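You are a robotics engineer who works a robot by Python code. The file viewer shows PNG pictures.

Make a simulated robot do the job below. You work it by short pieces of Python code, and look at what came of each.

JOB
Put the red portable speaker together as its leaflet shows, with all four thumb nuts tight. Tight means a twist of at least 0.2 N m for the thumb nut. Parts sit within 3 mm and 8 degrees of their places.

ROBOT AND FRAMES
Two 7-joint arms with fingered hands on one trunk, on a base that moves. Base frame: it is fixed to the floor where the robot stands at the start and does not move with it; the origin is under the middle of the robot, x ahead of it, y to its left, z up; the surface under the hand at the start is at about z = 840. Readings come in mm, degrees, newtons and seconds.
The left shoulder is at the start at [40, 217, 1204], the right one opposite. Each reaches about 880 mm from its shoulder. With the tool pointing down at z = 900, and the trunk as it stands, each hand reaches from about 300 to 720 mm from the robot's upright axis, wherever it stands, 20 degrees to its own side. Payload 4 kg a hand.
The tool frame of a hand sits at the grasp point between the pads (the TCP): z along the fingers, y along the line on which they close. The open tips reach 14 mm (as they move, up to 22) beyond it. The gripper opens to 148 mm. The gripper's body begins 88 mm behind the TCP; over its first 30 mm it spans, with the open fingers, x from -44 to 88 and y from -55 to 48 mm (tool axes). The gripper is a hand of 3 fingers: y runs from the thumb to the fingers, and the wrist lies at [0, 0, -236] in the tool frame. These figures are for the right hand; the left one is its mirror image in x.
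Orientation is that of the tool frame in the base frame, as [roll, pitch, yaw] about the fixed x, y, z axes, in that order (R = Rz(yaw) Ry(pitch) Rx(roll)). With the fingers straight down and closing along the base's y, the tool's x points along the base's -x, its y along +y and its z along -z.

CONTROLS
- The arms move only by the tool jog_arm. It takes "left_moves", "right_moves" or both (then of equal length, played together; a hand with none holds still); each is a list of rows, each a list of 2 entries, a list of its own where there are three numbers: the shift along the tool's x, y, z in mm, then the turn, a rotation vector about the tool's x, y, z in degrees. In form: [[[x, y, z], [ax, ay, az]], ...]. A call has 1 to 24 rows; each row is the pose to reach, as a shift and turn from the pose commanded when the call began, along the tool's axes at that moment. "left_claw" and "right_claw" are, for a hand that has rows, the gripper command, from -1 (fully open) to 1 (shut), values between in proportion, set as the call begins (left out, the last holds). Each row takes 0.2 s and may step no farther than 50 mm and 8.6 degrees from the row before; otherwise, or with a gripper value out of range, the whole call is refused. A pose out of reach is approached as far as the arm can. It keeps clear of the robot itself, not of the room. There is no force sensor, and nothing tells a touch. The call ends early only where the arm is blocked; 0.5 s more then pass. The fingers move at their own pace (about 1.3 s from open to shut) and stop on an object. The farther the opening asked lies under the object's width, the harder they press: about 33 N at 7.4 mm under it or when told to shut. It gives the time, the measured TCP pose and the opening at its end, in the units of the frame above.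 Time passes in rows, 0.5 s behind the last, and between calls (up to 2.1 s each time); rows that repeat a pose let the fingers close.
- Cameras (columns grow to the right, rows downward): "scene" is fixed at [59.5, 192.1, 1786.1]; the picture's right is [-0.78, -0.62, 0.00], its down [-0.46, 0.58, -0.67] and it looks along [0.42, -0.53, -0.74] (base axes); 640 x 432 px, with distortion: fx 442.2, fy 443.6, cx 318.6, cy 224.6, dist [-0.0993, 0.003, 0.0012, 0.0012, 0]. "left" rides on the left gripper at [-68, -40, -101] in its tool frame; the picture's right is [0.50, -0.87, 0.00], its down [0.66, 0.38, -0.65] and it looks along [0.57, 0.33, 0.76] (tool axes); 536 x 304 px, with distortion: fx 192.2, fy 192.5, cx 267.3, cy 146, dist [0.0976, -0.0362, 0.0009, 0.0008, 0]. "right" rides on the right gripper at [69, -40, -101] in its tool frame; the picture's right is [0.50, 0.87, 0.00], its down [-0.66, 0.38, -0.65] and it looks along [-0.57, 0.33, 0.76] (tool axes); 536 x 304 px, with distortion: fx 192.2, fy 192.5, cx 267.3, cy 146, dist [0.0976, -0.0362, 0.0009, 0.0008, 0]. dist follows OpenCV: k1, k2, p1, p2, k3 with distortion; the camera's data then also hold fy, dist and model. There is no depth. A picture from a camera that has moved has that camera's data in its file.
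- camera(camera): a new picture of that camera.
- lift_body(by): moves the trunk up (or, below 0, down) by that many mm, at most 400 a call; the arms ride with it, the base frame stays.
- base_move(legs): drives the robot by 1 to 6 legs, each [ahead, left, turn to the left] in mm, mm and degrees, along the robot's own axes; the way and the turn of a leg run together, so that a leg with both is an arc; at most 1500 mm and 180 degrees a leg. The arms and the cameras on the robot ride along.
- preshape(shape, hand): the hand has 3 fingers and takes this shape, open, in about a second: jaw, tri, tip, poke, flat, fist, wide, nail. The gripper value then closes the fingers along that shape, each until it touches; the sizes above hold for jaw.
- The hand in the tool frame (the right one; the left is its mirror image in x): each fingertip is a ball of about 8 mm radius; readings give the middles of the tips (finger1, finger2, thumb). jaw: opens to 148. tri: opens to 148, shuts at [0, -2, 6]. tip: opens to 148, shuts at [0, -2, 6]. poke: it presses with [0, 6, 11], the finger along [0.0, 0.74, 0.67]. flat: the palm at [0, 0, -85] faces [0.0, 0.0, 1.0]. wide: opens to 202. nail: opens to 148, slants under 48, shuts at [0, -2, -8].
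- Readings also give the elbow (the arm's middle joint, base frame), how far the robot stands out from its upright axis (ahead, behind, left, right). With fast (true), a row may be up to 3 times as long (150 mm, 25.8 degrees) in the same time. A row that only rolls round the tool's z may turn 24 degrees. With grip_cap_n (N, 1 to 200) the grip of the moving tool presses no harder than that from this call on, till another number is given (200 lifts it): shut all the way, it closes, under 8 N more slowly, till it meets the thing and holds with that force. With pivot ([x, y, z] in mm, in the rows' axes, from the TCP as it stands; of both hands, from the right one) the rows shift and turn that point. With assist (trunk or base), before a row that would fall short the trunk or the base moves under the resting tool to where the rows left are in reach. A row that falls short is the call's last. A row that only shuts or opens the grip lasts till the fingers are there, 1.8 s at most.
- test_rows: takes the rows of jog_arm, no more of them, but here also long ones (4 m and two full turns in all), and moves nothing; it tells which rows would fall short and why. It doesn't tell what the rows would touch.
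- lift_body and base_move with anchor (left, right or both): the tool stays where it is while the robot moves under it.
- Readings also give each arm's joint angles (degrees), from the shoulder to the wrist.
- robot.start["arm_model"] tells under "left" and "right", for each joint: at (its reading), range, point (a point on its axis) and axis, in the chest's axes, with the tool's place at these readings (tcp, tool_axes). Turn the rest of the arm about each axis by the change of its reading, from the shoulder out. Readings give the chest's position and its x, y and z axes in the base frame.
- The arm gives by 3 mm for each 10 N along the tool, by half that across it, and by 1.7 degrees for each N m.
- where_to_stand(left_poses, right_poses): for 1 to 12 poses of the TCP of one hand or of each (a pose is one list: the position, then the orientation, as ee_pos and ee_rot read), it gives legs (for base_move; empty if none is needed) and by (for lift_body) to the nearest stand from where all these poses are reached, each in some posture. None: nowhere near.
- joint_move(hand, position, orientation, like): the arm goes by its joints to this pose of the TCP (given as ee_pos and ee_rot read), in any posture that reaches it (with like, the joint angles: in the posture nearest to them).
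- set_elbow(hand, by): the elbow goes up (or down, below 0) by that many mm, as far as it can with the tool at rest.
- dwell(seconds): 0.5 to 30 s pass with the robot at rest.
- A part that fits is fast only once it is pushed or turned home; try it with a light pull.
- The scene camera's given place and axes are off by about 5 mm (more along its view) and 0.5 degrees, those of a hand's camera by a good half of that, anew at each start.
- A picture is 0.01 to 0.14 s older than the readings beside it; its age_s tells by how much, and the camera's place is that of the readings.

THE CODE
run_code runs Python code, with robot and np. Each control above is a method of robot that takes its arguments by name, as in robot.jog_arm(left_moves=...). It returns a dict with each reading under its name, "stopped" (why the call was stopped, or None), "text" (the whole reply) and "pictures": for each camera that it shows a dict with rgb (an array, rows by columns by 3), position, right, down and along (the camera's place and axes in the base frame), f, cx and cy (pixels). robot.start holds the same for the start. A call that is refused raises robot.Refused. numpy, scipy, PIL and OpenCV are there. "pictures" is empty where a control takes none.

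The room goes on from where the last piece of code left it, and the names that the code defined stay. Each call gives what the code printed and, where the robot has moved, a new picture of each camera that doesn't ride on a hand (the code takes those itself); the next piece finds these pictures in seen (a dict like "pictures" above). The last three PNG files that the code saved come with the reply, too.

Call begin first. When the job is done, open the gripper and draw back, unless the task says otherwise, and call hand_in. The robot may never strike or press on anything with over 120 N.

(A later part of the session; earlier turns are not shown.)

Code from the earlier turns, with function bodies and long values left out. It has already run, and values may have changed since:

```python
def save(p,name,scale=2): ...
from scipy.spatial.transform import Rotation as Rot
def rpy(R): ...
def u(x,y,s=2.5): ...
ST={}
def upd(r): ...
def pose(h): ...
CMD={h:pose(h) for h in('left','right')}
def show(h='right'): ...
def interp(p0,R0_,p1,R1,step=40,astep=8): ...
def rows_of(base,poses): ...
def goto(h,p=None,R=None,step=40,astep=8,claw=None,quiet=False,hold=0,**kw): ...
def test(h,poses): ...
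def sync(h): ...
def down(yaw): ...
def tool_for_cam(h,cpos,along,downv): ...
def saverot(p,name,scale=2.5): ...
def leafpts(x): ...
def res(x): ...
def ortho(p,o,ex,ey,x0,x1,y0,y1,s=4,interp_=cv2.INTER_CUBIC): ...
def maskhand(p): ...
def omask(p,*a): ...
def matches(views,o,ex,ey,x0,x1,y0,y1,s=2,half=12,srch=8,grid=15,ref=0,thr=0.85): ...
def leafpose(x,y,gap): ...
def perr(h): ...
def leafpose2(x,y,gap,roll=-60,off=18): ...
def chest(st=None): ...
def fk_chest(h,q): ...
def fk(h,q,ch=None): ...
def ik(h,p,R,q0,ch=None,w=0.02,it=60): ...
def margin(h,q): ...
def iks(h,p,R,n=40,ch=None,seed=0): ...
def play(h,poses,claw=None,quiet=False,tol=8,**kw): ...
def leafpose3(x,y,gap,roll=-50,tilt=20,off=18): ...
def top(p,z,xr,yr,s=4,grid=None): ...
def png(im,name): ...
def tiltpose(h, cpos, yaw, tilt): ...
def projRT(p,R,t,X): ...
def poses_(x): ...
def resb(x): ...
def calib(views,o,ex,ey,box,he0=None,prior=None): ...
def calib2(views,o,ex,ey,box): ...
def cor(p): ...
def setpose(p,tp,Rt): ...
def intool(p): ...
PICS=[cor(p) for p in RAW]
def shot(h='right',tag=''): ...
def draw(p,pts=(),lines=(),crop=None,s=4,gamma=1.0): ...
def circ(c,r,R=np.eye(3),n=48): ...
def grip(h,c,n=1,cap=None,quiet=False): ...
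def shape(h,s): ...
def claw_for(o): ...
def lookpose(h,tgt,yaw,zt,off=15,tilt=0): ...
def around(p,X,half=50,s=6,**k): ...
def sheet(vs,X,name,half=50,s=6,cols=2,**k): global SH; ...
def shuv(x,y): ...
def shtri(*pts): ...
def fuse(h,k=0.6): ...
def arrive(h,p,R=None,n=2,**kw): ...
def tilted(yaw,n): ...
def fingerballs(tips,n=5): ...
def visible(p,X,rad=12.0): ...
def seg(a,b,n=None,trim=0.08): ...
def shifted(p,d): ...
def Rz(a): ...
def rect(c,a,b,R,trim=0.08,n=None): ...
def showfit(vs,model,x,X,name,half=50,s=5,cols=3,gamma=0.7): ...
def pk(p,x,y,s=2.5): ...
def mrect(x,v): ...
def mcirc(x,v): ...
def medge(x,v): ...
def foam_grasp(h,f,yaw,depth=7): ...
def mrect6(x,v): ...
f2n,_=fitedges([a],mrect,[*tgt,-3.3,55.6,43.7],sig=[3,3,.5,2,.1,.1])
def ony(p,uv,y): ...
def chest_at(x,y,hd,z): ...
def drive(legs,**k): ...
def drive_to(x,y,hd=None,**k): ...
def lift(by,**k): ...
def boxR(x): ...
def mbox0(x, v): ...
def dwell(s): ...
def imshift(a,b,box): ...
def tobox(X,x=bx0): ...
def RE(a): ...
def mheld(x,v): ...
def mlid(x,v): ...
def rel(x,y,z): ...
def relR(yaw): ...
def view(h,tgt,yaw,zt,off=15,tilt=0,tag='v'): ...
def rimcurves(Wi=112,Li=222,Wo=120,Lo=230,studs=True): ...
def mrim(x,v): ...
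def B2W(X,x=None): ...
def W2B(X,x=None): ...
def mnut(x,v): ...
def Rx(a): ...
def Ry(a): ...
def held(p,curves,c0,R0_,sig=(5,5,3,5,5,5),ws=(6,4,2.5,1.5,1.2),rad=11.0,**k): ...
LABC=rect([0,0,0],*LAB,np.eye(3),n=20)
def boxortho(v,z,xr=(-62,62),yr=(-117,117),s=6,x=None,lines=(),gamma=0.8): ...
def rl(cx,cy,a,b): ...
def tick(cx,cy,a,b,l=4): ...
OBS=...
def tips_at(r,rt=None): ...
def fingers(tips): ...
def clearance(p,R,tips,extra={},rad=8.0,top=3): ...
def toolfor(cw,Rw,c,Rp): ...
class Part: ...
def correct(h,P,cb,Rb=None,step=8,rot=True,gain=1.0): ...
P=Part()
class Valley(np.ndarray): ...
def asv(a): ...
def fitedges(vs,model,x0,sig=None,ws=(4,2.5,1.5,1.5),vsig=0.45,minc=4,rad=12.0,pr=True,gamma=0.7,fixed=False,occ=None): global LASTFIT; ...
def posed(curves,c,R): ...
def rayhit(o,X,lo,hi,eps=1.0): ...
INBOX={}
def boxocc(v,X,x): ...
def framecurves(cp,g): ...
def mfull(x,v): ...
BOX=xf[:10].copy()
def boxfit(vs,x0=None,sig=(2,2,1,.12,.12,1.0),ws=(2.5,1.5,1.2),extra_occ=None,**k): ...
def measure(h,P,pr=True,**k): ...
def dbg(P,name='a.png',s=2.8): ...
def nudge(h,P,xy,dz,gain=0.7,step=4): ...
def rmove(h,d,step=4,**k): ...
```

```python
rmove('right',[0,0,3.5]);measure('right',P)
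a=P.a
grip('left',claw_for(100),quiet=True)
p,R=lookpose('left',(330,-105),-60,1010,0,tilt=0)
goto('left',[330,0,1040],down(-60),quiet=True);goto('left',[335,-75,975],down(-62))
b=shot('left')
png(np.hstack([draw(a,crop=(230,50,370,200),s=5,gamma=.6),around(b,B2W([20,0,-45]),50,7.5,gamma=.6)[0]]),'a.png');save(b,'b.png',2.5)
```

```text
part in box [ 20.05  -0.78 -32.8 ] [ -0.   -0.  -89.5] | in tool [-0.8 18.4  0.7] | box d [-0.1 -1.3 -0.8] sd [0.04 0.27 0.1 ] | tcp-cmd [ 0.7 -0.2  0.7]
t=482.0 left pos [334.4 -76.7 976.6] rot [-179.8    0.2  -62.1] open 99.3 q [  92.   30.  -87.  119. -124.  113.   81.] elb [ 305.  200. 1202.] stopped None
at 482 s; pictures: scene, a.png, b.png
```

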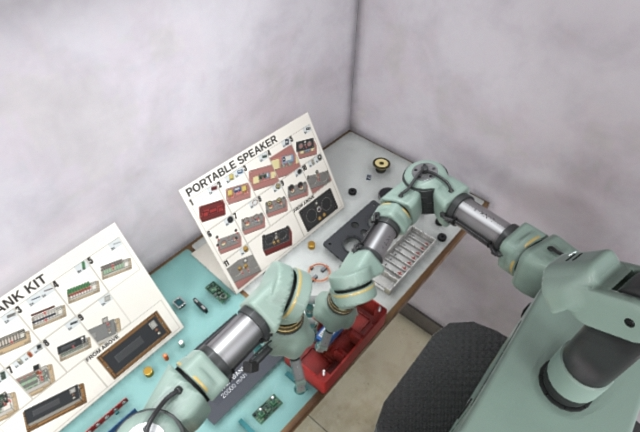

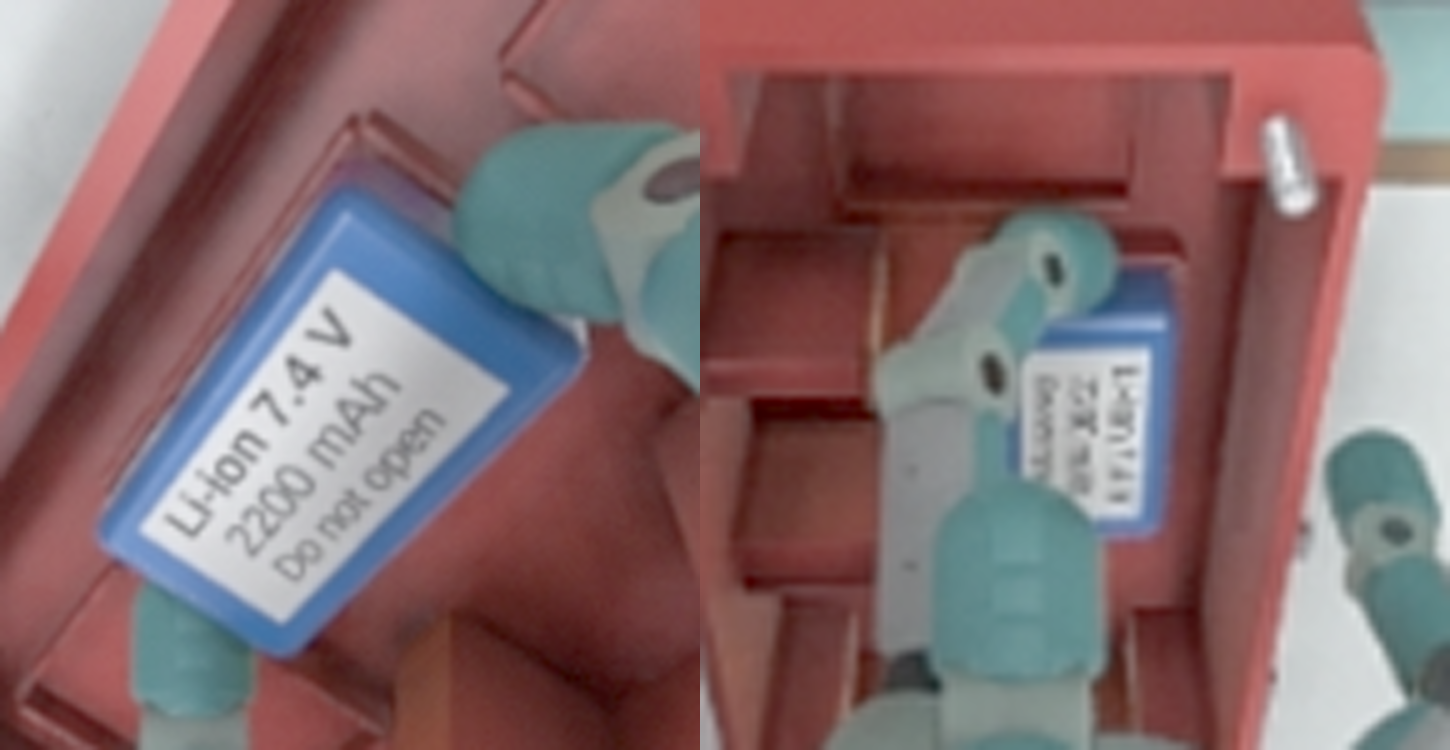

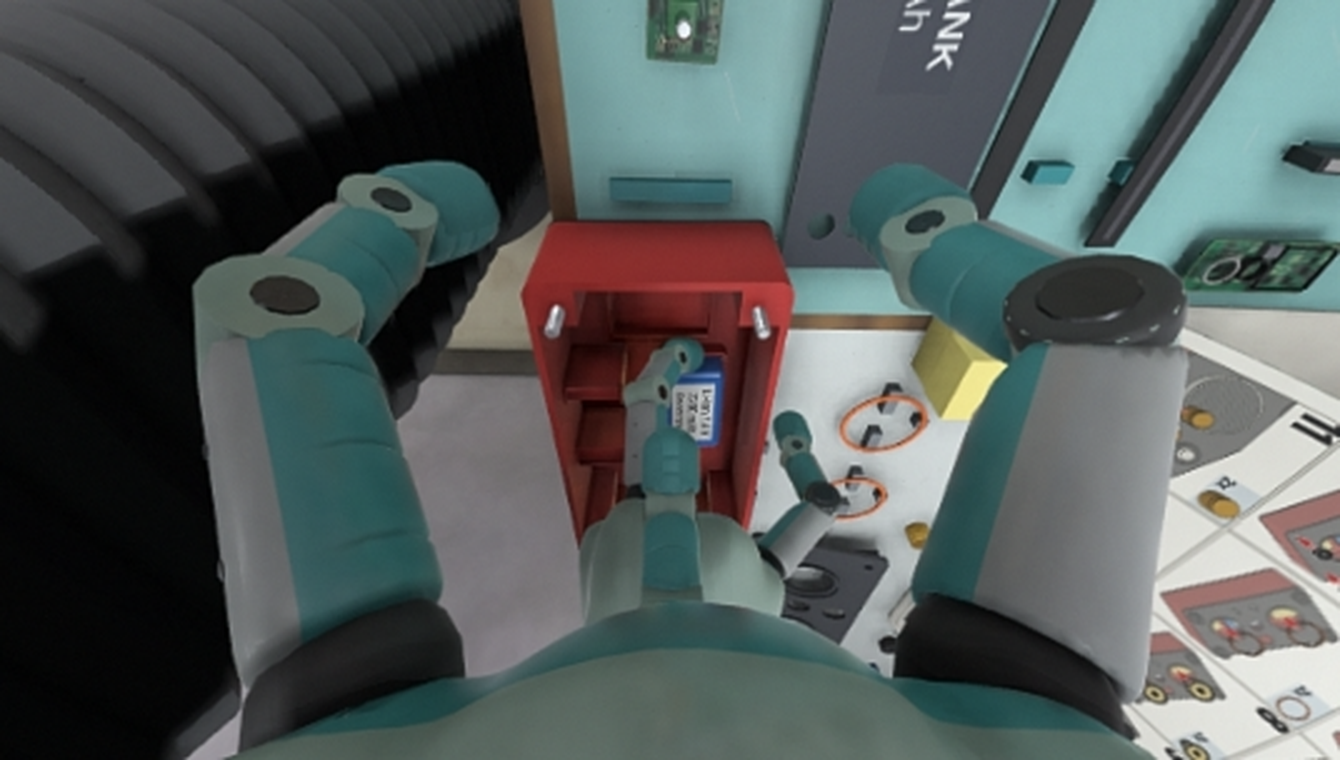

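```python
goto('left',[335,0,1020],down(-62),quiet=True)
rmove('right',[0,0,-0.8])
for d in [(-1,0),(0,1),(2,0),(0,-2),(-2,0),(-1,1)]:
    rmove('right',[d[0],d[1],0]);measure('right',P)
    if P.cb[2]<-34: break
```

```text
part in box [ 20.15   0.24 -33.07] [ -0.5  -0.3 -89.3] | in tool [-0.8 17.8  0.8] | box d [-0.4 -2.3  0.5] sd [0.04 0.16 0.09] | tcp-cmd [ 1.  -0.1  2.6]
part in box [ 20.13   0.29 -33.1 ] [ -0.5  -0.3 -89.3] | in tool [-0.8 17.8  0.8] | box d [-0.4 -2.2  0.6] sd [0.04 0.17 0.09] | tcp-cmd [ 1.  -1.   2.6]
part in box [ 20.14   0.49 -33.23] [ -0.5  -0.3 -89.3] | in tool [-0.8 18.1  0.8] | box d [ 0.1 -2.1  0.7] sd [0.03 0.11 0.08] | tcp-cmd [-0.2 -0.6  2.6]
part in box [ 20.18   0.28 -33.17] [ -0.6  -0.3 -89.2] | in tool [-1.  18.3  0.8] | box d [ 0.1 -2.   0.7] sd [0.04 0.17 0.09] | tcp-cmd [-0.1  1.2  2.6]
part in box [ 20.16  -0.71 -32.94] [ -0.3  -0.3 -89.2] | in tool [-1.1 17.9  0.8] | box d [-0.  -1.2  0.6] sd [0.04 0.28 0.1 ] | tcp-cmd [1.4 0.8 2.7]
part in box [ 19.89  -1.16 -31.95] [ -0.2  -0.5 -89.3] | in tool [-1.1 17.7  0.8] | box d [-1.2 -0.6 -0.5] sd [0.05 0.3  0.13] | tcp-cmd [0.7 0.1 2.7]
at 487 s; pictures: scene
```

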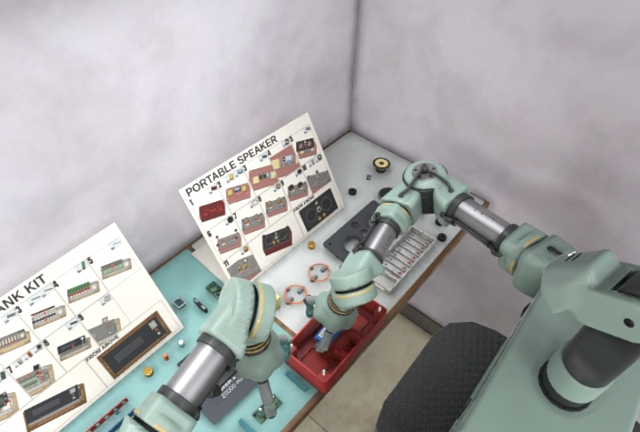

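```python
goto('left',[335,100,1040],down(-62),quiet=True)
rmove('right',[0.7,0,2]);grip('right',claw_for(86),n=2)
goto('right',CMD['right'][0]+[0,0,75],step=15,quiet=True);grip('right',-1,quiet=True)
W=[]
for tgt,yaw,z in [((335,-235),240,945),((315,-218),330,940),((345,-218),160,945)]:
    W.append(view('right',tgt,yaw,z,0,tag='box4'))
INBOX['batt']=([1,-34,-56],[39,34,-33])
BOX,W=boxfit(W)
def mpart(curves): return lambda x,v: posed(curves,B2W(x[:3]),RE(BOX[3:6])@RE(x[3:6]))
xx,_=fitedges(W,mpart(LABC),[20,0,-33,0,0,-90],sig=[3,3,4,5,5,5],fixed=True,ws=(4,2,1.2))
sheet(W,B2W([20,0,-45]),'a.png',half=50,s=6,cols=3,gamma=.6)
```

```text
right jaw claw -0.162 open 82.9 [[43.0, 24.5, 6.0], [-41.0, 24.2, 5.3], [-0.1, -51.3, 5.9]]
195 [ 336. -312. 1048.] [  86.   25.  -85.  115. -131.  115.   80.]
196 [ 392. -218. 1044.] [  95.   22.  -98.  118. -120.   99.    3.]
197 [ 271. -232. 1048.] [  77.   20.  -74.  111. -146.  132.  148.]
fit [ 322.55 -217.66  902.4    -0.1     0.05   -2.54] sd [0.26 0.28 0.26 0.06 0.09 0.04] n 277 med px 0.17
fit [ 18.48  -2.71 -34.4   -2.64  -0.05 -89.37] sd [0.05 0.06 0.13 0.61 0.29 0.18] n 195 med px 0.24
at 506 s; pictures: scene, a.png
```

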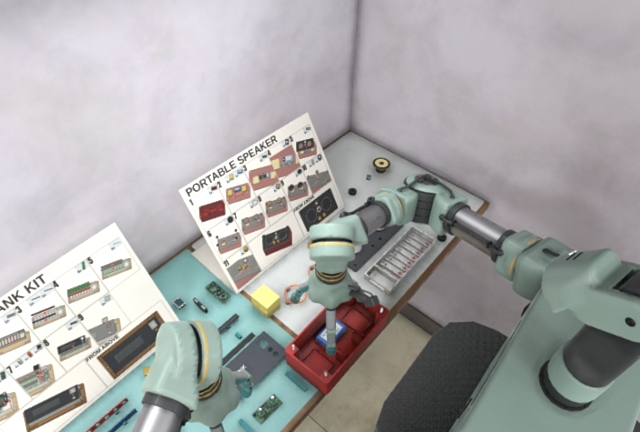

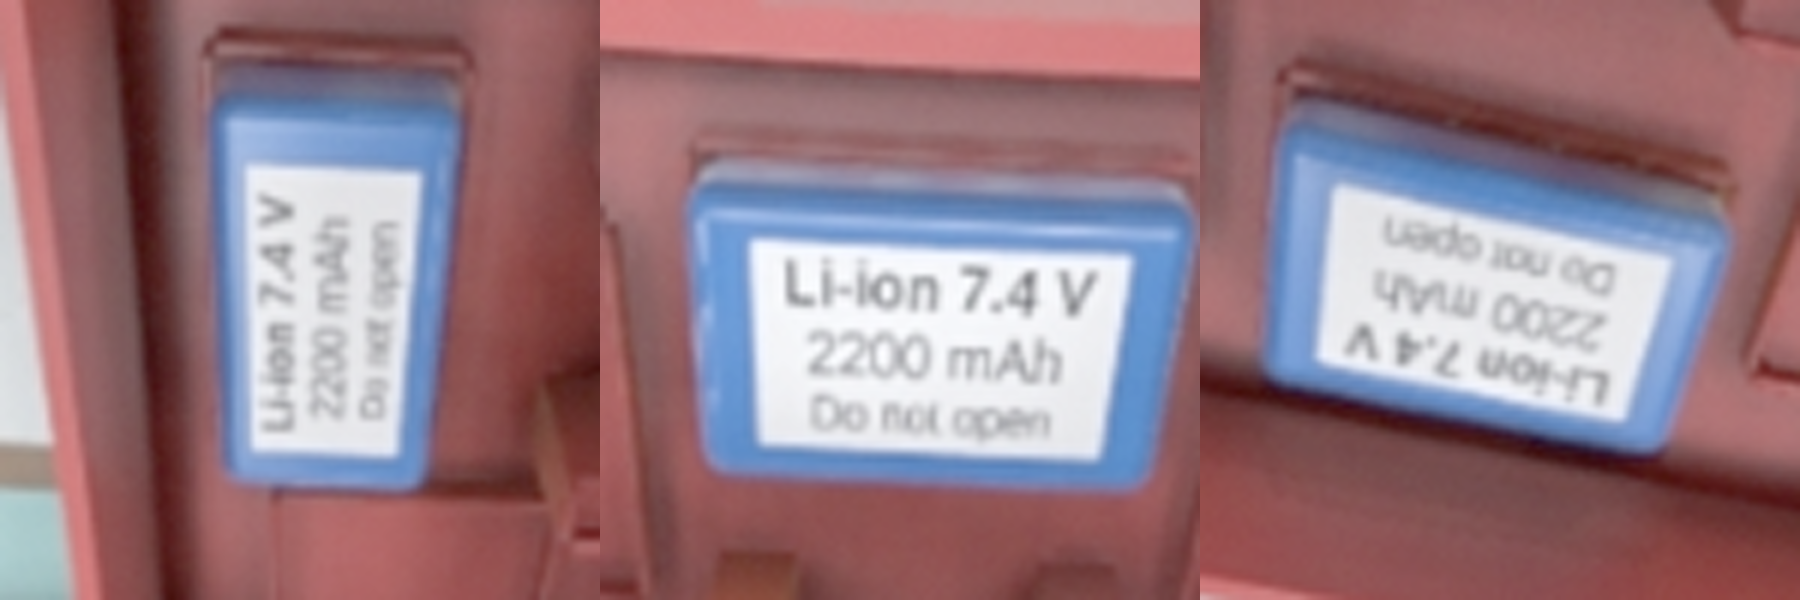

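```python
W=[PICS[i] for i in(195,196,197)]
def boxdbg(vs,name='a.png',x=None,s=2,extra=lambda v:[]):
    x=BOX if x is None else x;ims=[]
    for a in vs:
        L=[np.asarray(c) for c in mfull(x,a)];L=[c[visible(a,c)&~boxocc(a,c,x)] for c in L];L=[c for c in L if len(c)>1]
        ims.append(draw(a,lines=L+extra(a),s=s,gamma=.7,crop=(0,0,536,240)))
    png(np.vstack(ims),name)
BOX,W=boxfit(W,ws=(5,3,2,1.2))
xx,_=fitedges(W,mpart(LABC),[20,0,-33,0,0,-90],sig=[3,3,4,5,5,5],fixed=True,ws=(4,2,1.2))
boxdbg(W,s=2.4,extra=lambda v:mpart(LABC)(xx,v))
```

```text
fit [ 319.92 -220.48  902.      0.09   -0.03   -2.33] sd [0.26 0.27 0.26 0.04 0.05 0.02] n 595 med px 0.13
fit [ 20.37   0.32 -31.38   0.09  -1.62 -89.56] sd [0.04 0.05 0.11 0.51 0.44 0.16] n 197 med px 0.17
at 506 s; pictures: a.png
```

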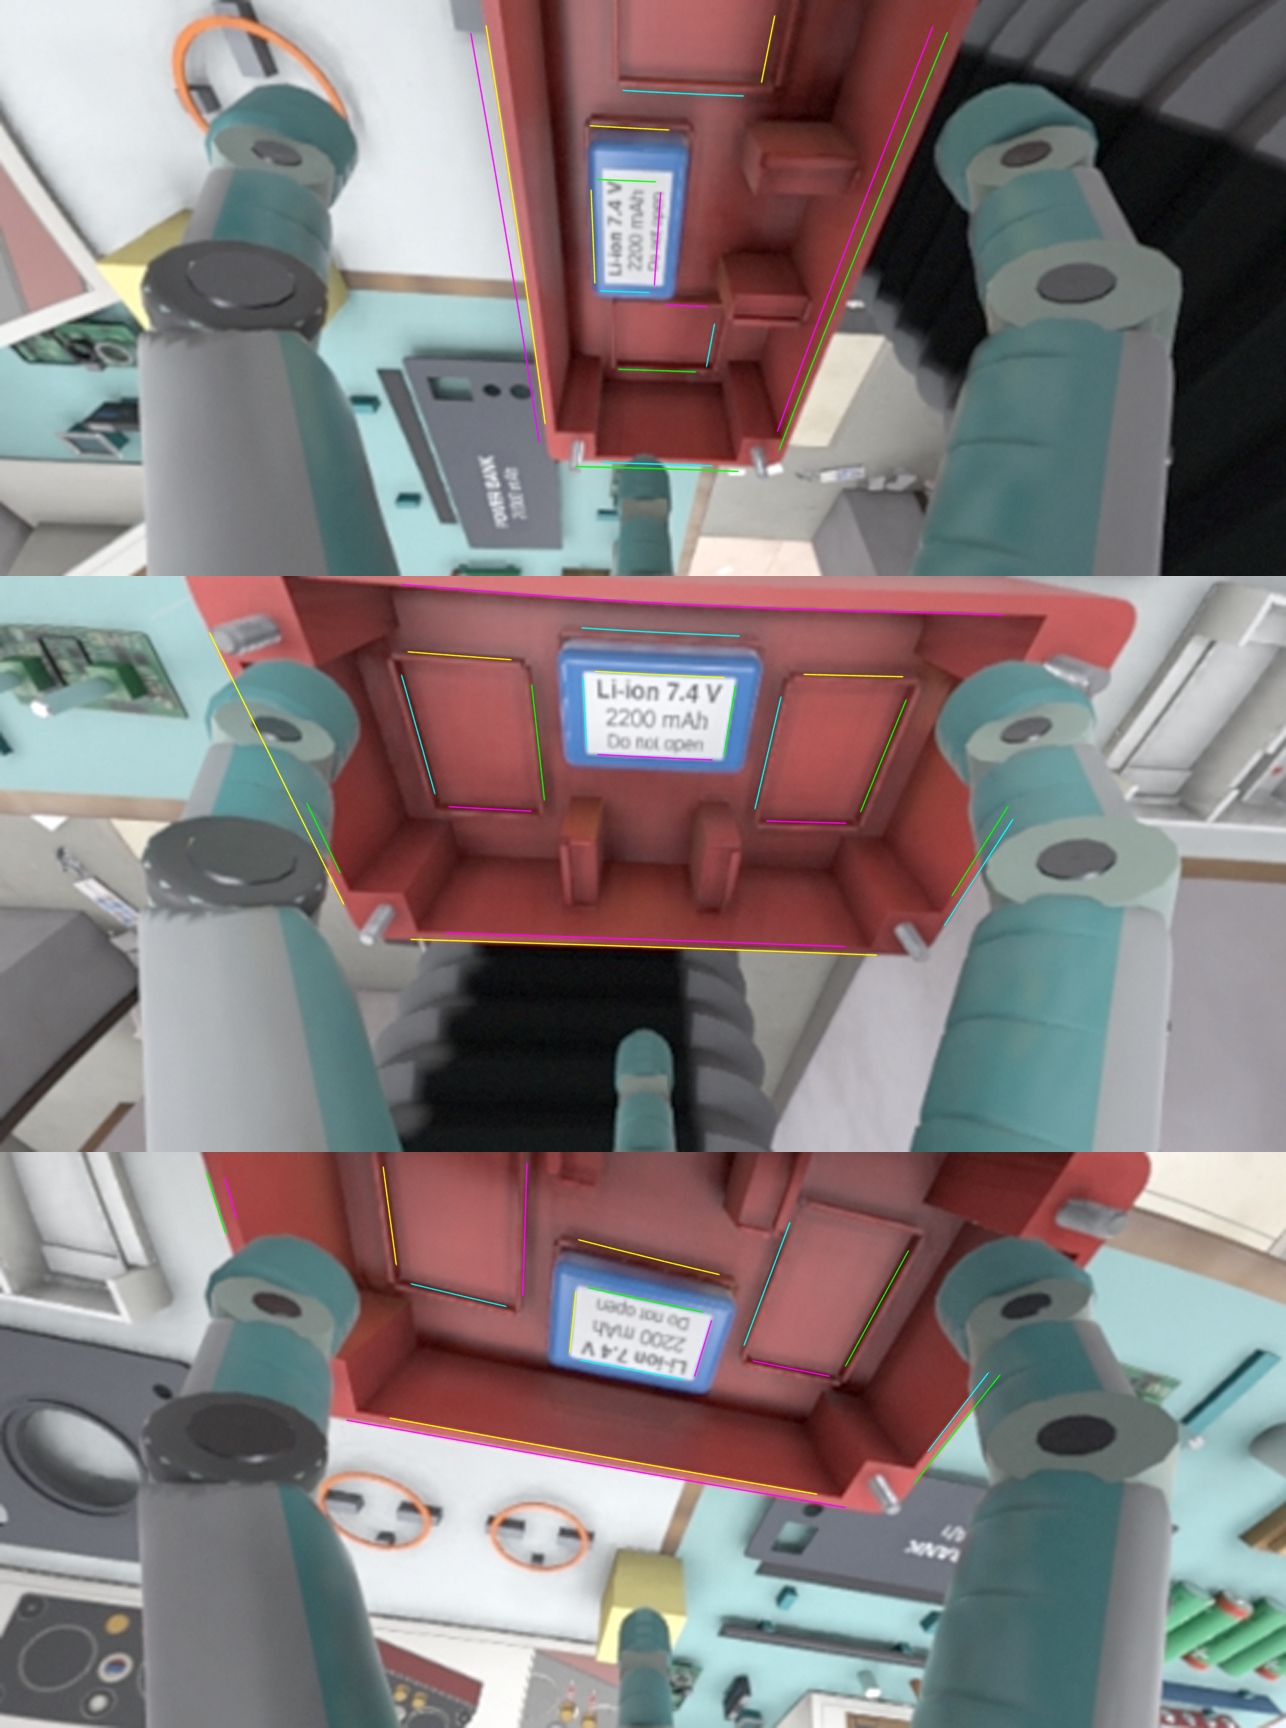

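```python
for v in [PICS[i] for i in(195,196,197)]:
    x,_=boxfit([v],sig=(6,6,3,.3,.3,2),ws=(8,5,3,2,1.2));print('   age',v['age_s'],'tp-cmd',v['tp']-v['cmd'][0],np.degrees(Rot.from_matrix(v['tR']@v['cmd'][1].T).as_rotvec()))
def view(h,tgt,yaw,zt,off=15,tilt=0,tag='v'):
    goto(h,*lookpose(h,tgt,yaw,zt,off,tilt),quiet=True,hold=2);a=shot(h,tag);print(a['id'],a['position'].round(0),np.array(ST[h+'_joint angles']).round(0));return a
W=[]
for tgt,yaw,z in [((345,-218),160,945),((335,-235),240,945),((315,-218),330,940)]:
    W.append(view('right',tgt,yaw,z,0,tag='box4'));x,_=boxfit([W[-1]],sig=(6,6,3,.3,.3,2),ws=(8,5,3,2,1.2))
```

```text
fit [ 318.15 -221.61  902.3    -0.44   -0.32   -2.42] sd [0.06 0.09 0.09 0.06 0.13 0.04] n 239 med px 0.17
   age 0.036 tp-cmd [ 0.1 -0.6  1.4] [0.2 0.1 0.3]
fit [ 319.25 -222.19  902.34    0.1    -0.07   -2.26] sd [0.03 0.13 0.07 0.08 0.05 0.03] n 268 med px 0.12
   age 0.025 tp-cmd [ 1.3 -0.4  2.2] [0.  0.  0.2]
fit [ 317.74 -220.86  901.34    0.     -0.17   -2.43] sd [0.15 0.18 0.08 0.12 0.15 0.07] n 207 med px 0.11
   age 0.034 tp-cmd [ 0.2 -0.5  0.6] [ 0.2  0.4 -0.1]
198 [ 271. -232. 1048.] [  77.   20.  -74.  111. -146.  132.  148.]
fit [ 317.72 -220.97  901.35   -0.07   -0.15   -2.3 ] sd [0.15 0.19 0.08 0.12 0.15 0.07] n 208 med px 0.11
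199 [ 337. -311. 1048.] [  86.   25.  -86.  115. -130.  114.   81.]
fit [ 318.71 -221.44  901.53   -0.42   -0.33   -2.34] sd [0.06 0.09 0.09 0.07 0.13 0.04] n 239 med px 0.18
200 [ 390. -219. 1043.] [  95.   22.  -99.  118. -119.   98.    4.]
fit [ 318.99 -222.97  901.57    0.19   -0.11   -2.21] sd [0.03 0.13 0.07 0.08 0.05 0.04] n 262 med px 0.11
at 512 s; pictures: scene
```

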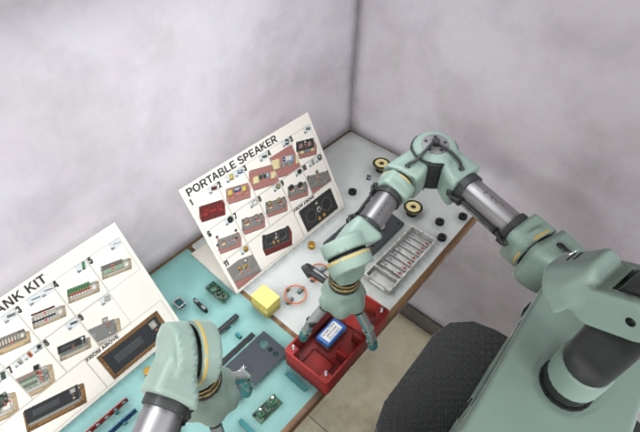

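```python
BOX[:6]=[318.5,-221.7,901.7,0,0,-2.3];W+=[PICS[i] for i in(195,196,197)]
BOX,W=boxfit(W)
xx,_=fitedges(W,mpart(LABC),[20,0,-33,0,0,-90],sig=[3,3,4,5,5,5],fixed=True,ws=(4,2,1.2))
def bb(c,a,b,z): return B2W(np.c_[np.array(rl(c[0],c[1],a,b)),[z]*5])
sheet(W[:3],B2W([20,0,-45]),'a.png',half=42,s=7,cols=3,gamma=.6,lines=[bb((20,0),39.3,69.7,-52),bb((20,0),43.1,73.5,-52)])
sheet(W[:3],B2W([20,0,-45]),'b.png',half=42,s=7,cols=3,gamma=.6)
```

```text
fit [ 318.48 -221.71  901.68   -0.03   -0.08   -2.29] sd [0.18 0.19 0.18 0.03 0.03 0.01] n 1423 med px 0.14
fit [ 20.36   0.22 -31.43  -0.28  -1.48 -89.73] sd [0.03 0.03 0.07 0.33 0.18 0.1 ] n 480 med px 0.13
at 512 s; pictures: a.png, b.png
```

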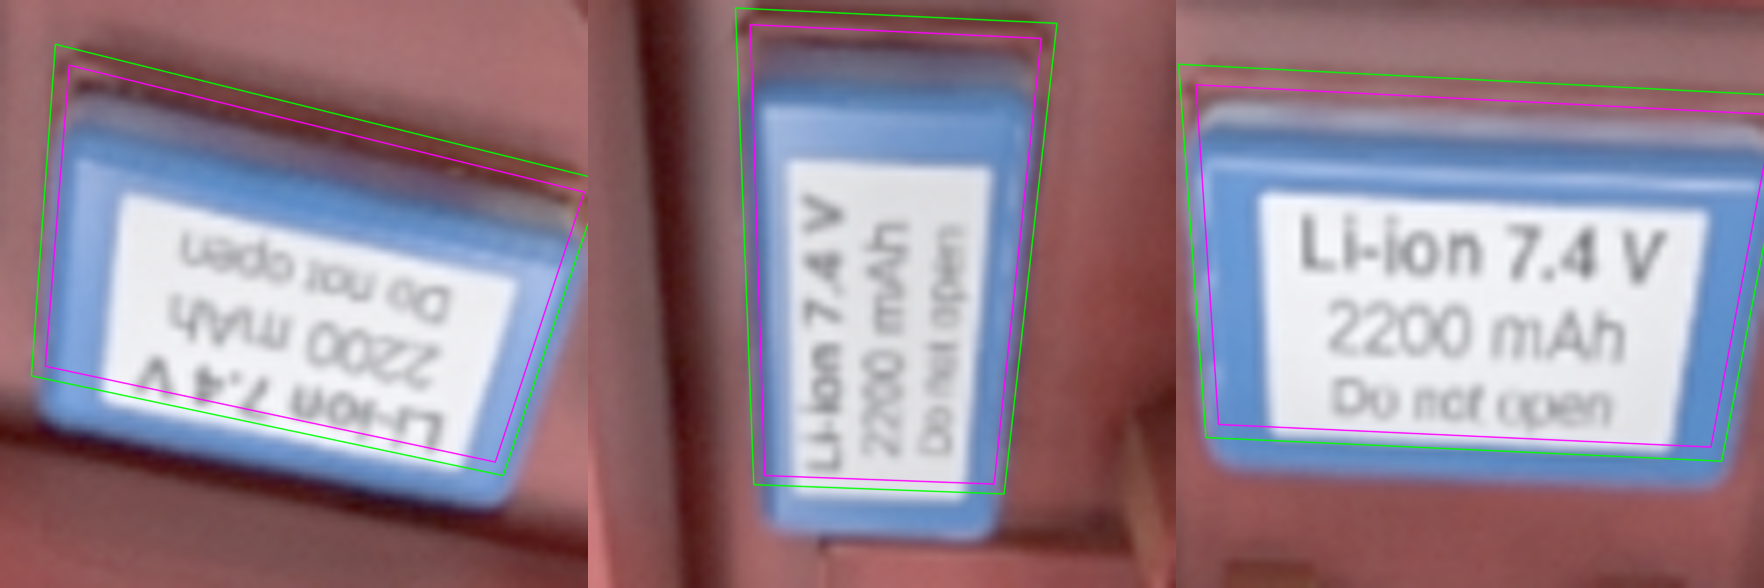

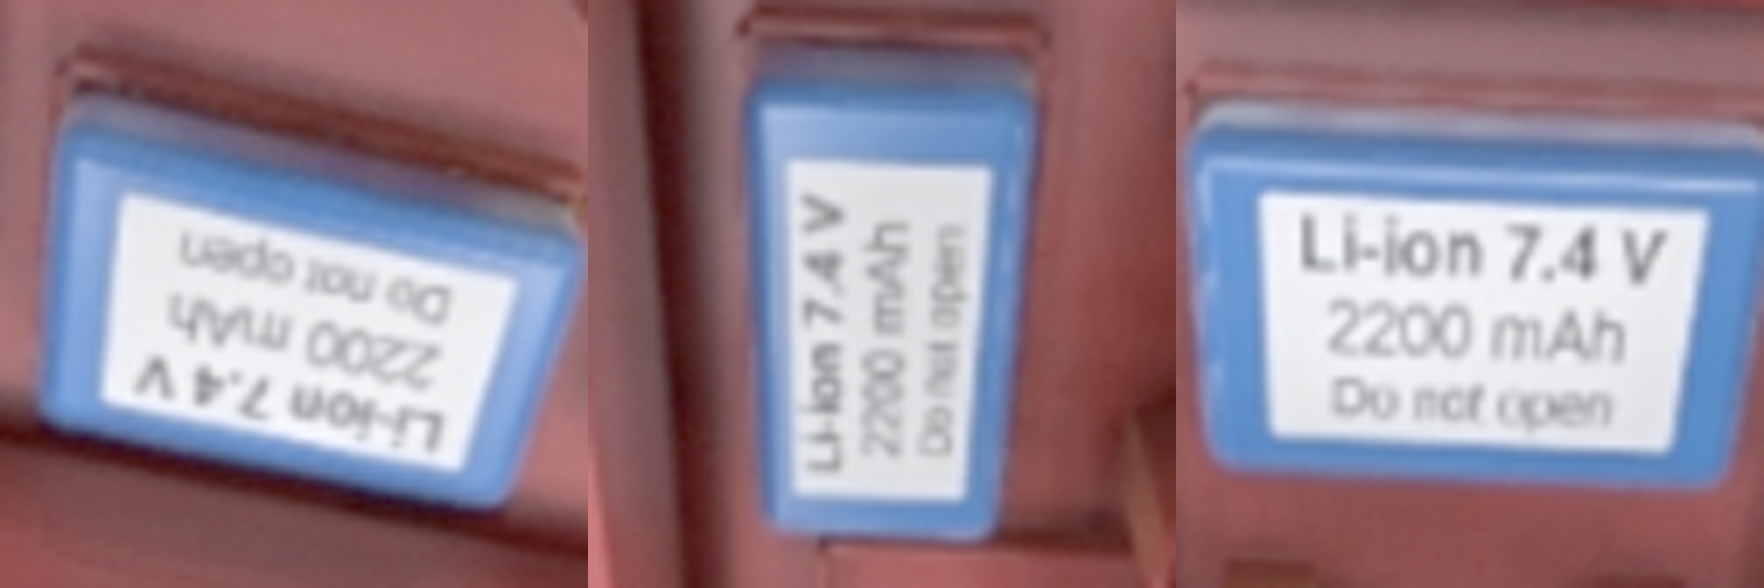

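```python
def track(h='right',ws=(5,3,2,1.2),pr=True,a=None,**k):
    """refit box in a new shot; returns shot, fit, tcp in box frame"""
    a=a or shot(h,'track');x,_=boxfit([a],sig=(3,3,1,.12,.12,1),ws=ws,pr=False,**k);t=W2B(a['tp'],x)
    if pr: print('tcp in box',np.array2string(t,precision=2),'cmd',W2B(CMD[h][0]),'box d',x[:3]-BOX[:3],round(x[5]-BOX[5],2),'n',LASTFIT['n'],'sd',np.array2string(LASTFIT['sd'][:3],precision=2))
    return a,x,t
grip('right',1,n=2,cap=200,quiet=True)
R=down(238);print(clearance(B2W([20,0,-25]),R,tips_at(5.5)))
goto('right',B2W([20,0,30]),R,quiet=True)
arrive('right',B2W([20,0,-10]),R,n=1,step=15);ims=[]
for z in [-16,-20,-24,-27,-30]:
    goto('right',B2W([20,0,z]),step=3,quiet=True,hold=1);a,x,t=track();print('   tips',ST['right_fingertips']);ims.append(draw(a,crop=(208,20,328,170),s=2.6,gamma=.7))
png(np.hstack(ims),'a.png')
```

```text
[(-2.5, 'wallB', 'th', 'mid'), (11.7, 'pedR', 'f1', 'mid'), (17.0, 'floor', 'th', 'dist')]
arrive right [ 339.2 -222.5  892. ] err [0.7 0.1 0.3] [ 0.1 -0.2 -0.1] q [  81.   23.  -89.  112. -135.  110.   84.]
tcp in box [ 20.47  -0.72 -15.41] cmd [ 20.   0. -16.] box d [-0.1  0.3  0.5] -0.12 n 118 sd [0.08 0.09 0.07]
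   tips [[5.3, 5.6, 5.3], [-4.3, 3.9, 5.3], [0.5, -4.3, 5.7]]
tcp in box [ 18.97  -0.87 -17.75] cmd [ 20.  -0. -20.] box d [-0.   0.9  0. ] -0.09 n 119 sd [0.08 0.09 0.06]
   tips [[5.3, 5.6, 5.3], [-4.3, 3.9, 5.3], [0.5, -4.3, 5.7]]
tcp in box [ 18.92  -1.1  -20.03] cmd [ 20.   0. -24.] box d [ 0.3 -0.2  0.6] -0.13 n 117 sd [0.08 0.09 0.06]
   tips [[5.3, 5.6, 5.3], [-4.3, 3.9, 5.3], [0.5, -4.3, 5.7]]
tcp in box [ 17.86  -1.48 -20.14] cmd [ 20.  -0. -27.] box d [ 0.4  1.9 -1.4] -0.07 n 87 sd [0.09 0.1  0.07]
   tips [[5.3, 5.6, 5.3], [-4.3, 3.9, 5.3], [0.5, -4.3, 5.7]]
tcp in box [ 19.53  -0.23 -24.38] cmd [ 20.   0. -30.] box d [0.4 0.3 0. ] -0.09 n 117 sd [0.09 0.08 0.06]
   tips [[4.8, 3.7, 5.6], [-4.3, 3.9, 5.3], [0.5, -4.3, 5.7]]
at 526 s; pictures: scene, a.png
```

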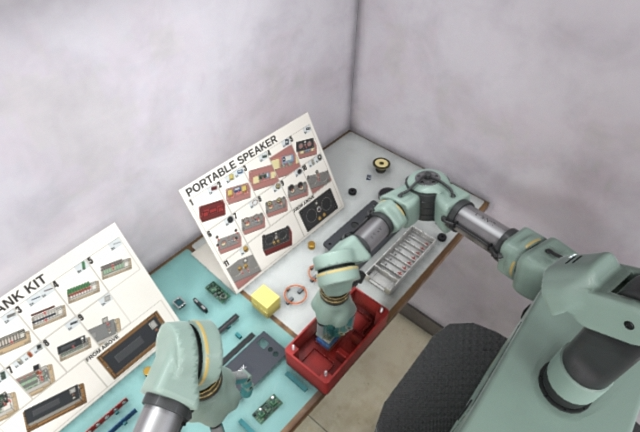

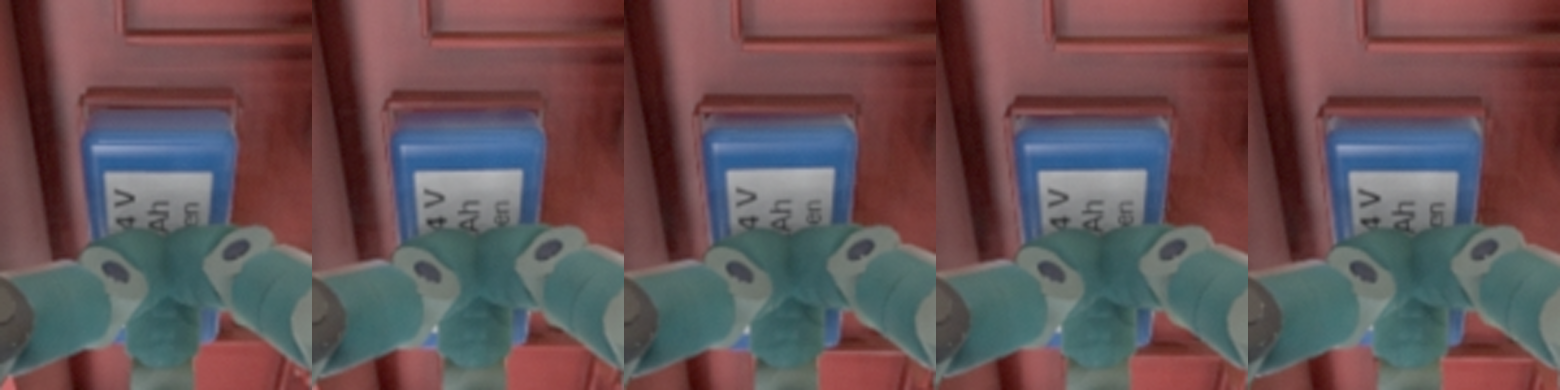

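```python
goto('right',B2W([19,0,-33]),step=3,quiet=True,hold=2);a,x,t=track()
goto('right',B2W([19,0,-15]),step=6,quiet=True)
goto('right',B2W([19,0,45]),step=20,quiet=True);grip('right',claw_for(120),quiet=True)
def survey(poses=[((335,-235),240,945),((315,-218),330,940),((345,-218),160,945)],h='right',refit=True):
    global BOX
    W=[view(h,tgt,yaw,z,0,tag='box5') for tgt,yaw,z in poses]
    x,_=boxfit(W[:1],sig=(6,6,1,.1,.1,2),ws=(8,5,3,2),pr=False);x[2:5]=BOX[2:5]
    x,W=boxfit(W,x0=x,sig=(3,3,.5,.1,.1,1));
    if refit: BOX=x
    return W
W=survey()
xx,_=fitedges(W,mpart(LABC),[20,0,-37,0,0,-90],sig=[3,3,4,5,5,5],fixed=True,ws=(4,2,1.2))
sheet(W[:3],B2W([20,0,-45]),'b.png',half=42,s=7,cols=3,gamma=.6)
```

```text
!! STOP/SHORT None err [ 0.6 -0.1  8.7] [-0.1 -0.5 -0.2]
t=526.9 right pos [ 338.1 -222.6  877.4] rot [-179.5    0.2 -122.2] open 0.0 q [  79.   23.  -90.  112. -136.  109.   85.] elb [ 292. -498. 1124.] stopped None
Traceback (most recent call last):
  File "code94", line 2, in <module>
    goto('right',B2W([19,0,-33]),step=3,quiet=True,hold=2);a,x,t=track()
    ~~~~^^^^^^^^^^^^^^^^^^^^^^^^^^^^^^^^^^^^^^^^^^^^^^^^^^
  File "code3", line 45, in goto
    return play(h,ps+[ps[-1]]*hold,claw,quiet,**kw)
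  File "code14", line 16, in play
    raise RuntimeError('move fell short')
RuntimeError: move fell short
at 527 s; pictures: scene
```

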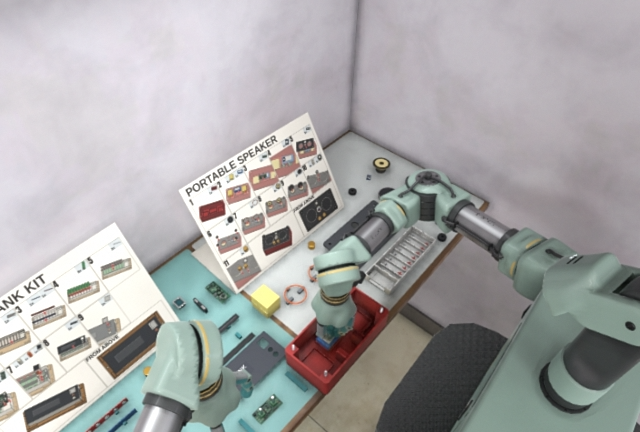

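```python
try: goto('right',CMD['right'][0]+[0,0,30],step=6,quiet=True,tol=15)
except RuntimeError: pass
sync('right');fuse('right',1.0)
goto('right',B2W([19,0,45]),step=20,quiet=True);grip('right',claw_for(120),quiet=True)
def survey(poses=[((335,-235),240,945),((315,-218),330,940),((345,-218),160,945)],h='right',refit=True):
    global BOX
    W=[view(h,tgt,yaw,z,0,tag='box5') for tgt,yaw,z in poses]
    x,_=boxfit(W[:1],sig=(6,6,1,.1,.1,2),ws=(8,5,3,2),pr=False);x[2:5]=BOX[2:5]
    x,W=boxfit(W,x0=x,sig=(3,3,.5,.1,.1,1));
    if refit: BOX=x
    return W
W=survey()
xx,_=fitedges(W,mpart(LABC),[20,0,-37,0,0,-90],sig=[3,3,4,5,5,5],fixed=True,ws=(4,2,1.2))
sheet(W[:3],B2W([20,0,-45]),'b.png',half=42,s=7,cols=3,gamma=.6)
```

```text
209 [ 336. -311. 1048.] [  87.   25.  -86.  115. -129.  114.   81.]
210 [ 391. -217. 1042.] [  96.   22.  -98.  118. -118.   98.    4.]
211 [ 270. -232. 1047.] [  78.   20.  -74.  111. -145.  132.  149.]
fit [ 318.54 -221.61  901.75   -0.04   -0.11   -2.3 ] sd [0.26 0.26 0.23 0.04 0.04 0.02] n 645 med px 0.14
fit [ 20.09   0.02 -39.23   0.32  -0.78 -89.78] sd [0.04 0.04 0.1  0.48 0.26 0.14] n 240 med px 0.11
at 540 s; pictures: scene, b.png
```

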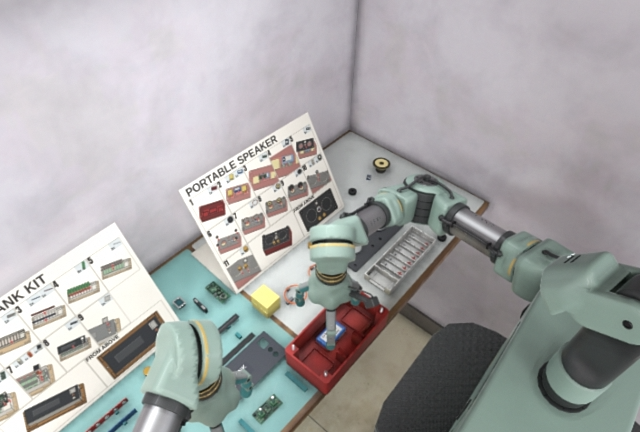

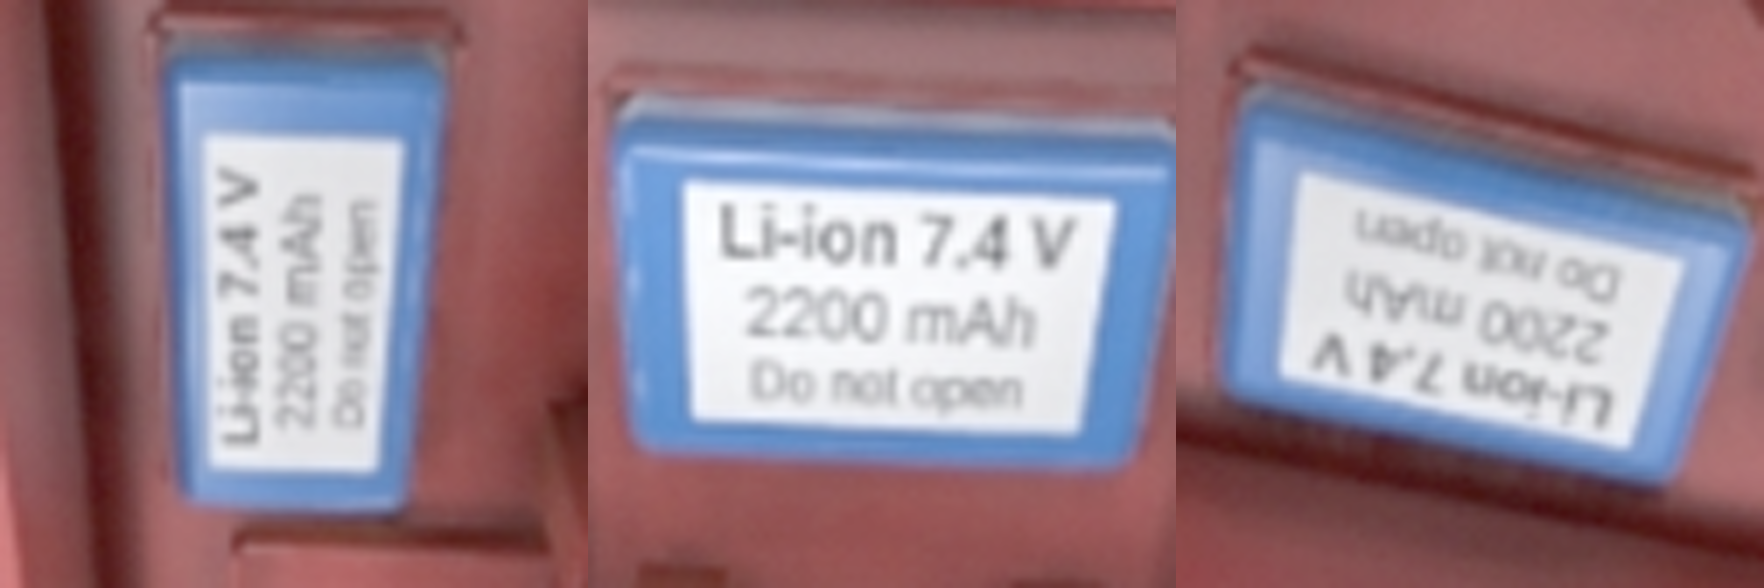

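```python
OBS['floor']=([-60,-115,-63],[60,115,-59]);INBOX['batt']=([1,-34,-59],[39,34,-39])
for side_ in ['in','out']:
  for tilt in [-15,0,15,30]:
    yaw=BOX[5]+(0 if side_=='in' else 180)
    R=down(yaw)@Rx(tilt);res_=[]
    for ztop in [-4,-8,-12,-16]:
        p=B2W([0,-72.3,ztop-4])-R@np.array([0,19.4,6])
        res_.append((ztop,min(clearance(p,R,tips_at(38.7,35),INBOX)[0],clearance(p,R,tips_at(42.5),INBOX)[0])[:4]))
    print(side_,tilt,res_)
```

```text
in -15 [(-4, (1.7, 'wallB', 'f1', 'dist')), (-8, (-0.9, 'wallB', 'f1', 'dist')), (-12, (-2.2, 'wallB', 'f1', 'dist')), (-16, (-4.8, 'batt', 'th', 'dist'))]
in 0 [(-4, (0.4, 'wallB', 'f1', 'dist')), (-8, (-1.8, 'wallB', 'f1', 'dist')), (-12, (-2.3, 'wallB', 'f1', 'mid')), (-16, (-3.1, 'wallB', 'f1', 'mid'))]
in 15 [(-4, (-2.3, 'post1-1', 'f1', 'dist')), (-8, (-3.3, 'post1-1', 'f1', 'mid')), (-12, (-4.9, 'post-1-1', 'f2', 'mid')), (-16, (-6.7, 'post-1-1', 'f2', 'mid'))]
in 30 [(-4, (-5.6, 'post-1-1', 'f2', 'dist')), (-8, (-8.0, 'post-1-1', 'f2', 'mid')), (-12, (-8.0, 'post-1-1', 'f2', 'mid')), (-16, (-8.0, 'post-1-1', 'f2', 'mid'))]
out -15 [(-4, (1.7, 'wallB', 'f2', 'dist')), (-8, (-0.9, 'wallB', 'f2', 'dist')), (-12, (-2.2, 'wallB', 'f2', 'dist')), (-16, (-3.0, 'wallB', 'f2', 'mid'))]
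out 0 [(-4, (0.4, 'wallB', 'f2', 'dist')), (-8, (-1.8, 'wallB', 'f2', 'dist')), (-12, (-2.3, 'wallB', 'f2', 'mid')), (-16, (-3.1, 'wallB', 'f2', 'mid'))]
out 15 [(-4, (-1.4, 'wallB', 'f2', 'dist')), (-8, (-2.1, 'wallB', 'f2', 'dist')), (-12, (-3.1, 'wallB', 'f2', 'mid')), (-16, (-4.0, 'wallB', 'f2', 'mid'))]
out 30 [(-4, (-2.1, 'wallB', 'f2', 'dist')), (-8, (-3.0, 'wallB', 'f2', 'mid')), (-12, (-4.0, 'wallB', 'f2', 'mid')), (-16, (-4.9, 'wallB', 'f2', 'mid'))]
at 540 s; pictures: none, as the robot has not moved
```

```python
FOAMC=rect([0,0,0],55.6,43.7,np.eye(3),n=20)
grip('right',claw_for(76),quiet=True)
goto('right',[400,-230,960],down(190),quiet=True)
def foampose(f,yaw,tilt=-8,depth=4.5):
    R=down(yaw)@Rx(tilt);return np.array(f[:3])-[0,0,depth]-R@np.array([0,20.5,6]),R
p,R=foampose(f2n,180+f2n[3])
goto('right',p+[0,0,60],R)
a=arrive('right',p+[0,0,25],R)
f2n,_=fitedges([a],mrect,[*f2n[:2],888,f2n[3],55.6,43.7],sig=[3,3,.4,2,.05,.05])
p,R=foampose(f2n,180+f2n[3])
a0=arrive('right',p,R,n=1,step=10)
grip('right',claw_for(54),n=4,cap=4);a1=shot()
goto('right',p+[0,0,19],step=6,quiet=True,hold=2);a2=shot();print(ST['right_fingertips'])
P=Part();P.curves=FOAMC;P.box=([-28,-22,-25],[28,22,0])
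P.c,P.R,im=held(a2,FOAMC,R.T@(f2n[:3]-p)-[0,2,0],R.T@Rz(f2n[3]))
png(np.hstack([draw(a0,crop=(148,10,388,230),s=3,gamma=.7),im]),'a.png');print(rpy(a2['tR']@P.R))
```

```text
t=544.2 right pos [ 514.8 -213.2  947.7] rot [172.1  -0.2 177.4] open 76.2 q [  83.   13.  -76.   67. -134.  113.  107.] elb [ 312. -442. 1148.] stopped None
arrive right [ 513.  -213.2  912. ] err [-0.1 -0.2  0.9] [ 0.2 -0.1  0. ] q [  79.   13.  -76.   68. -135.  109.  108.]
fit [ 513.32 -190.57  887.74   -2.63   55.6    43.68] sd [0.15 0.15 0.24 0.27 0.05 0.05] n 41 med px 0.09
arrive right [ 512.4 -211.9  885.3] err [ 0.1 -0.2 -1. ] [ 0.1  0.1 -0.4] q [  76.   13.  -76.   67. -136.  107.  109.]
right jaw claw 0.27 open 58.3 [[33.6, 16.8, 5.6], [-34.3, 16.8, 5.2], [0.2, -33.9, 5.2]]
[[34.4, 16.7, 6.5], [-34.3, 16.8, 5.2], [0.2, -33.9, 5.2]]
fit [ 1.24 17.78 -0.18  1.95 -1.02 -0.19] sd [0.2  0.19 0.36 0.28 0.3  0.17] n 72 med px 0.08
[-1.8 -1.  -3. ]
at 555 s; pictures: scene, a.png
```

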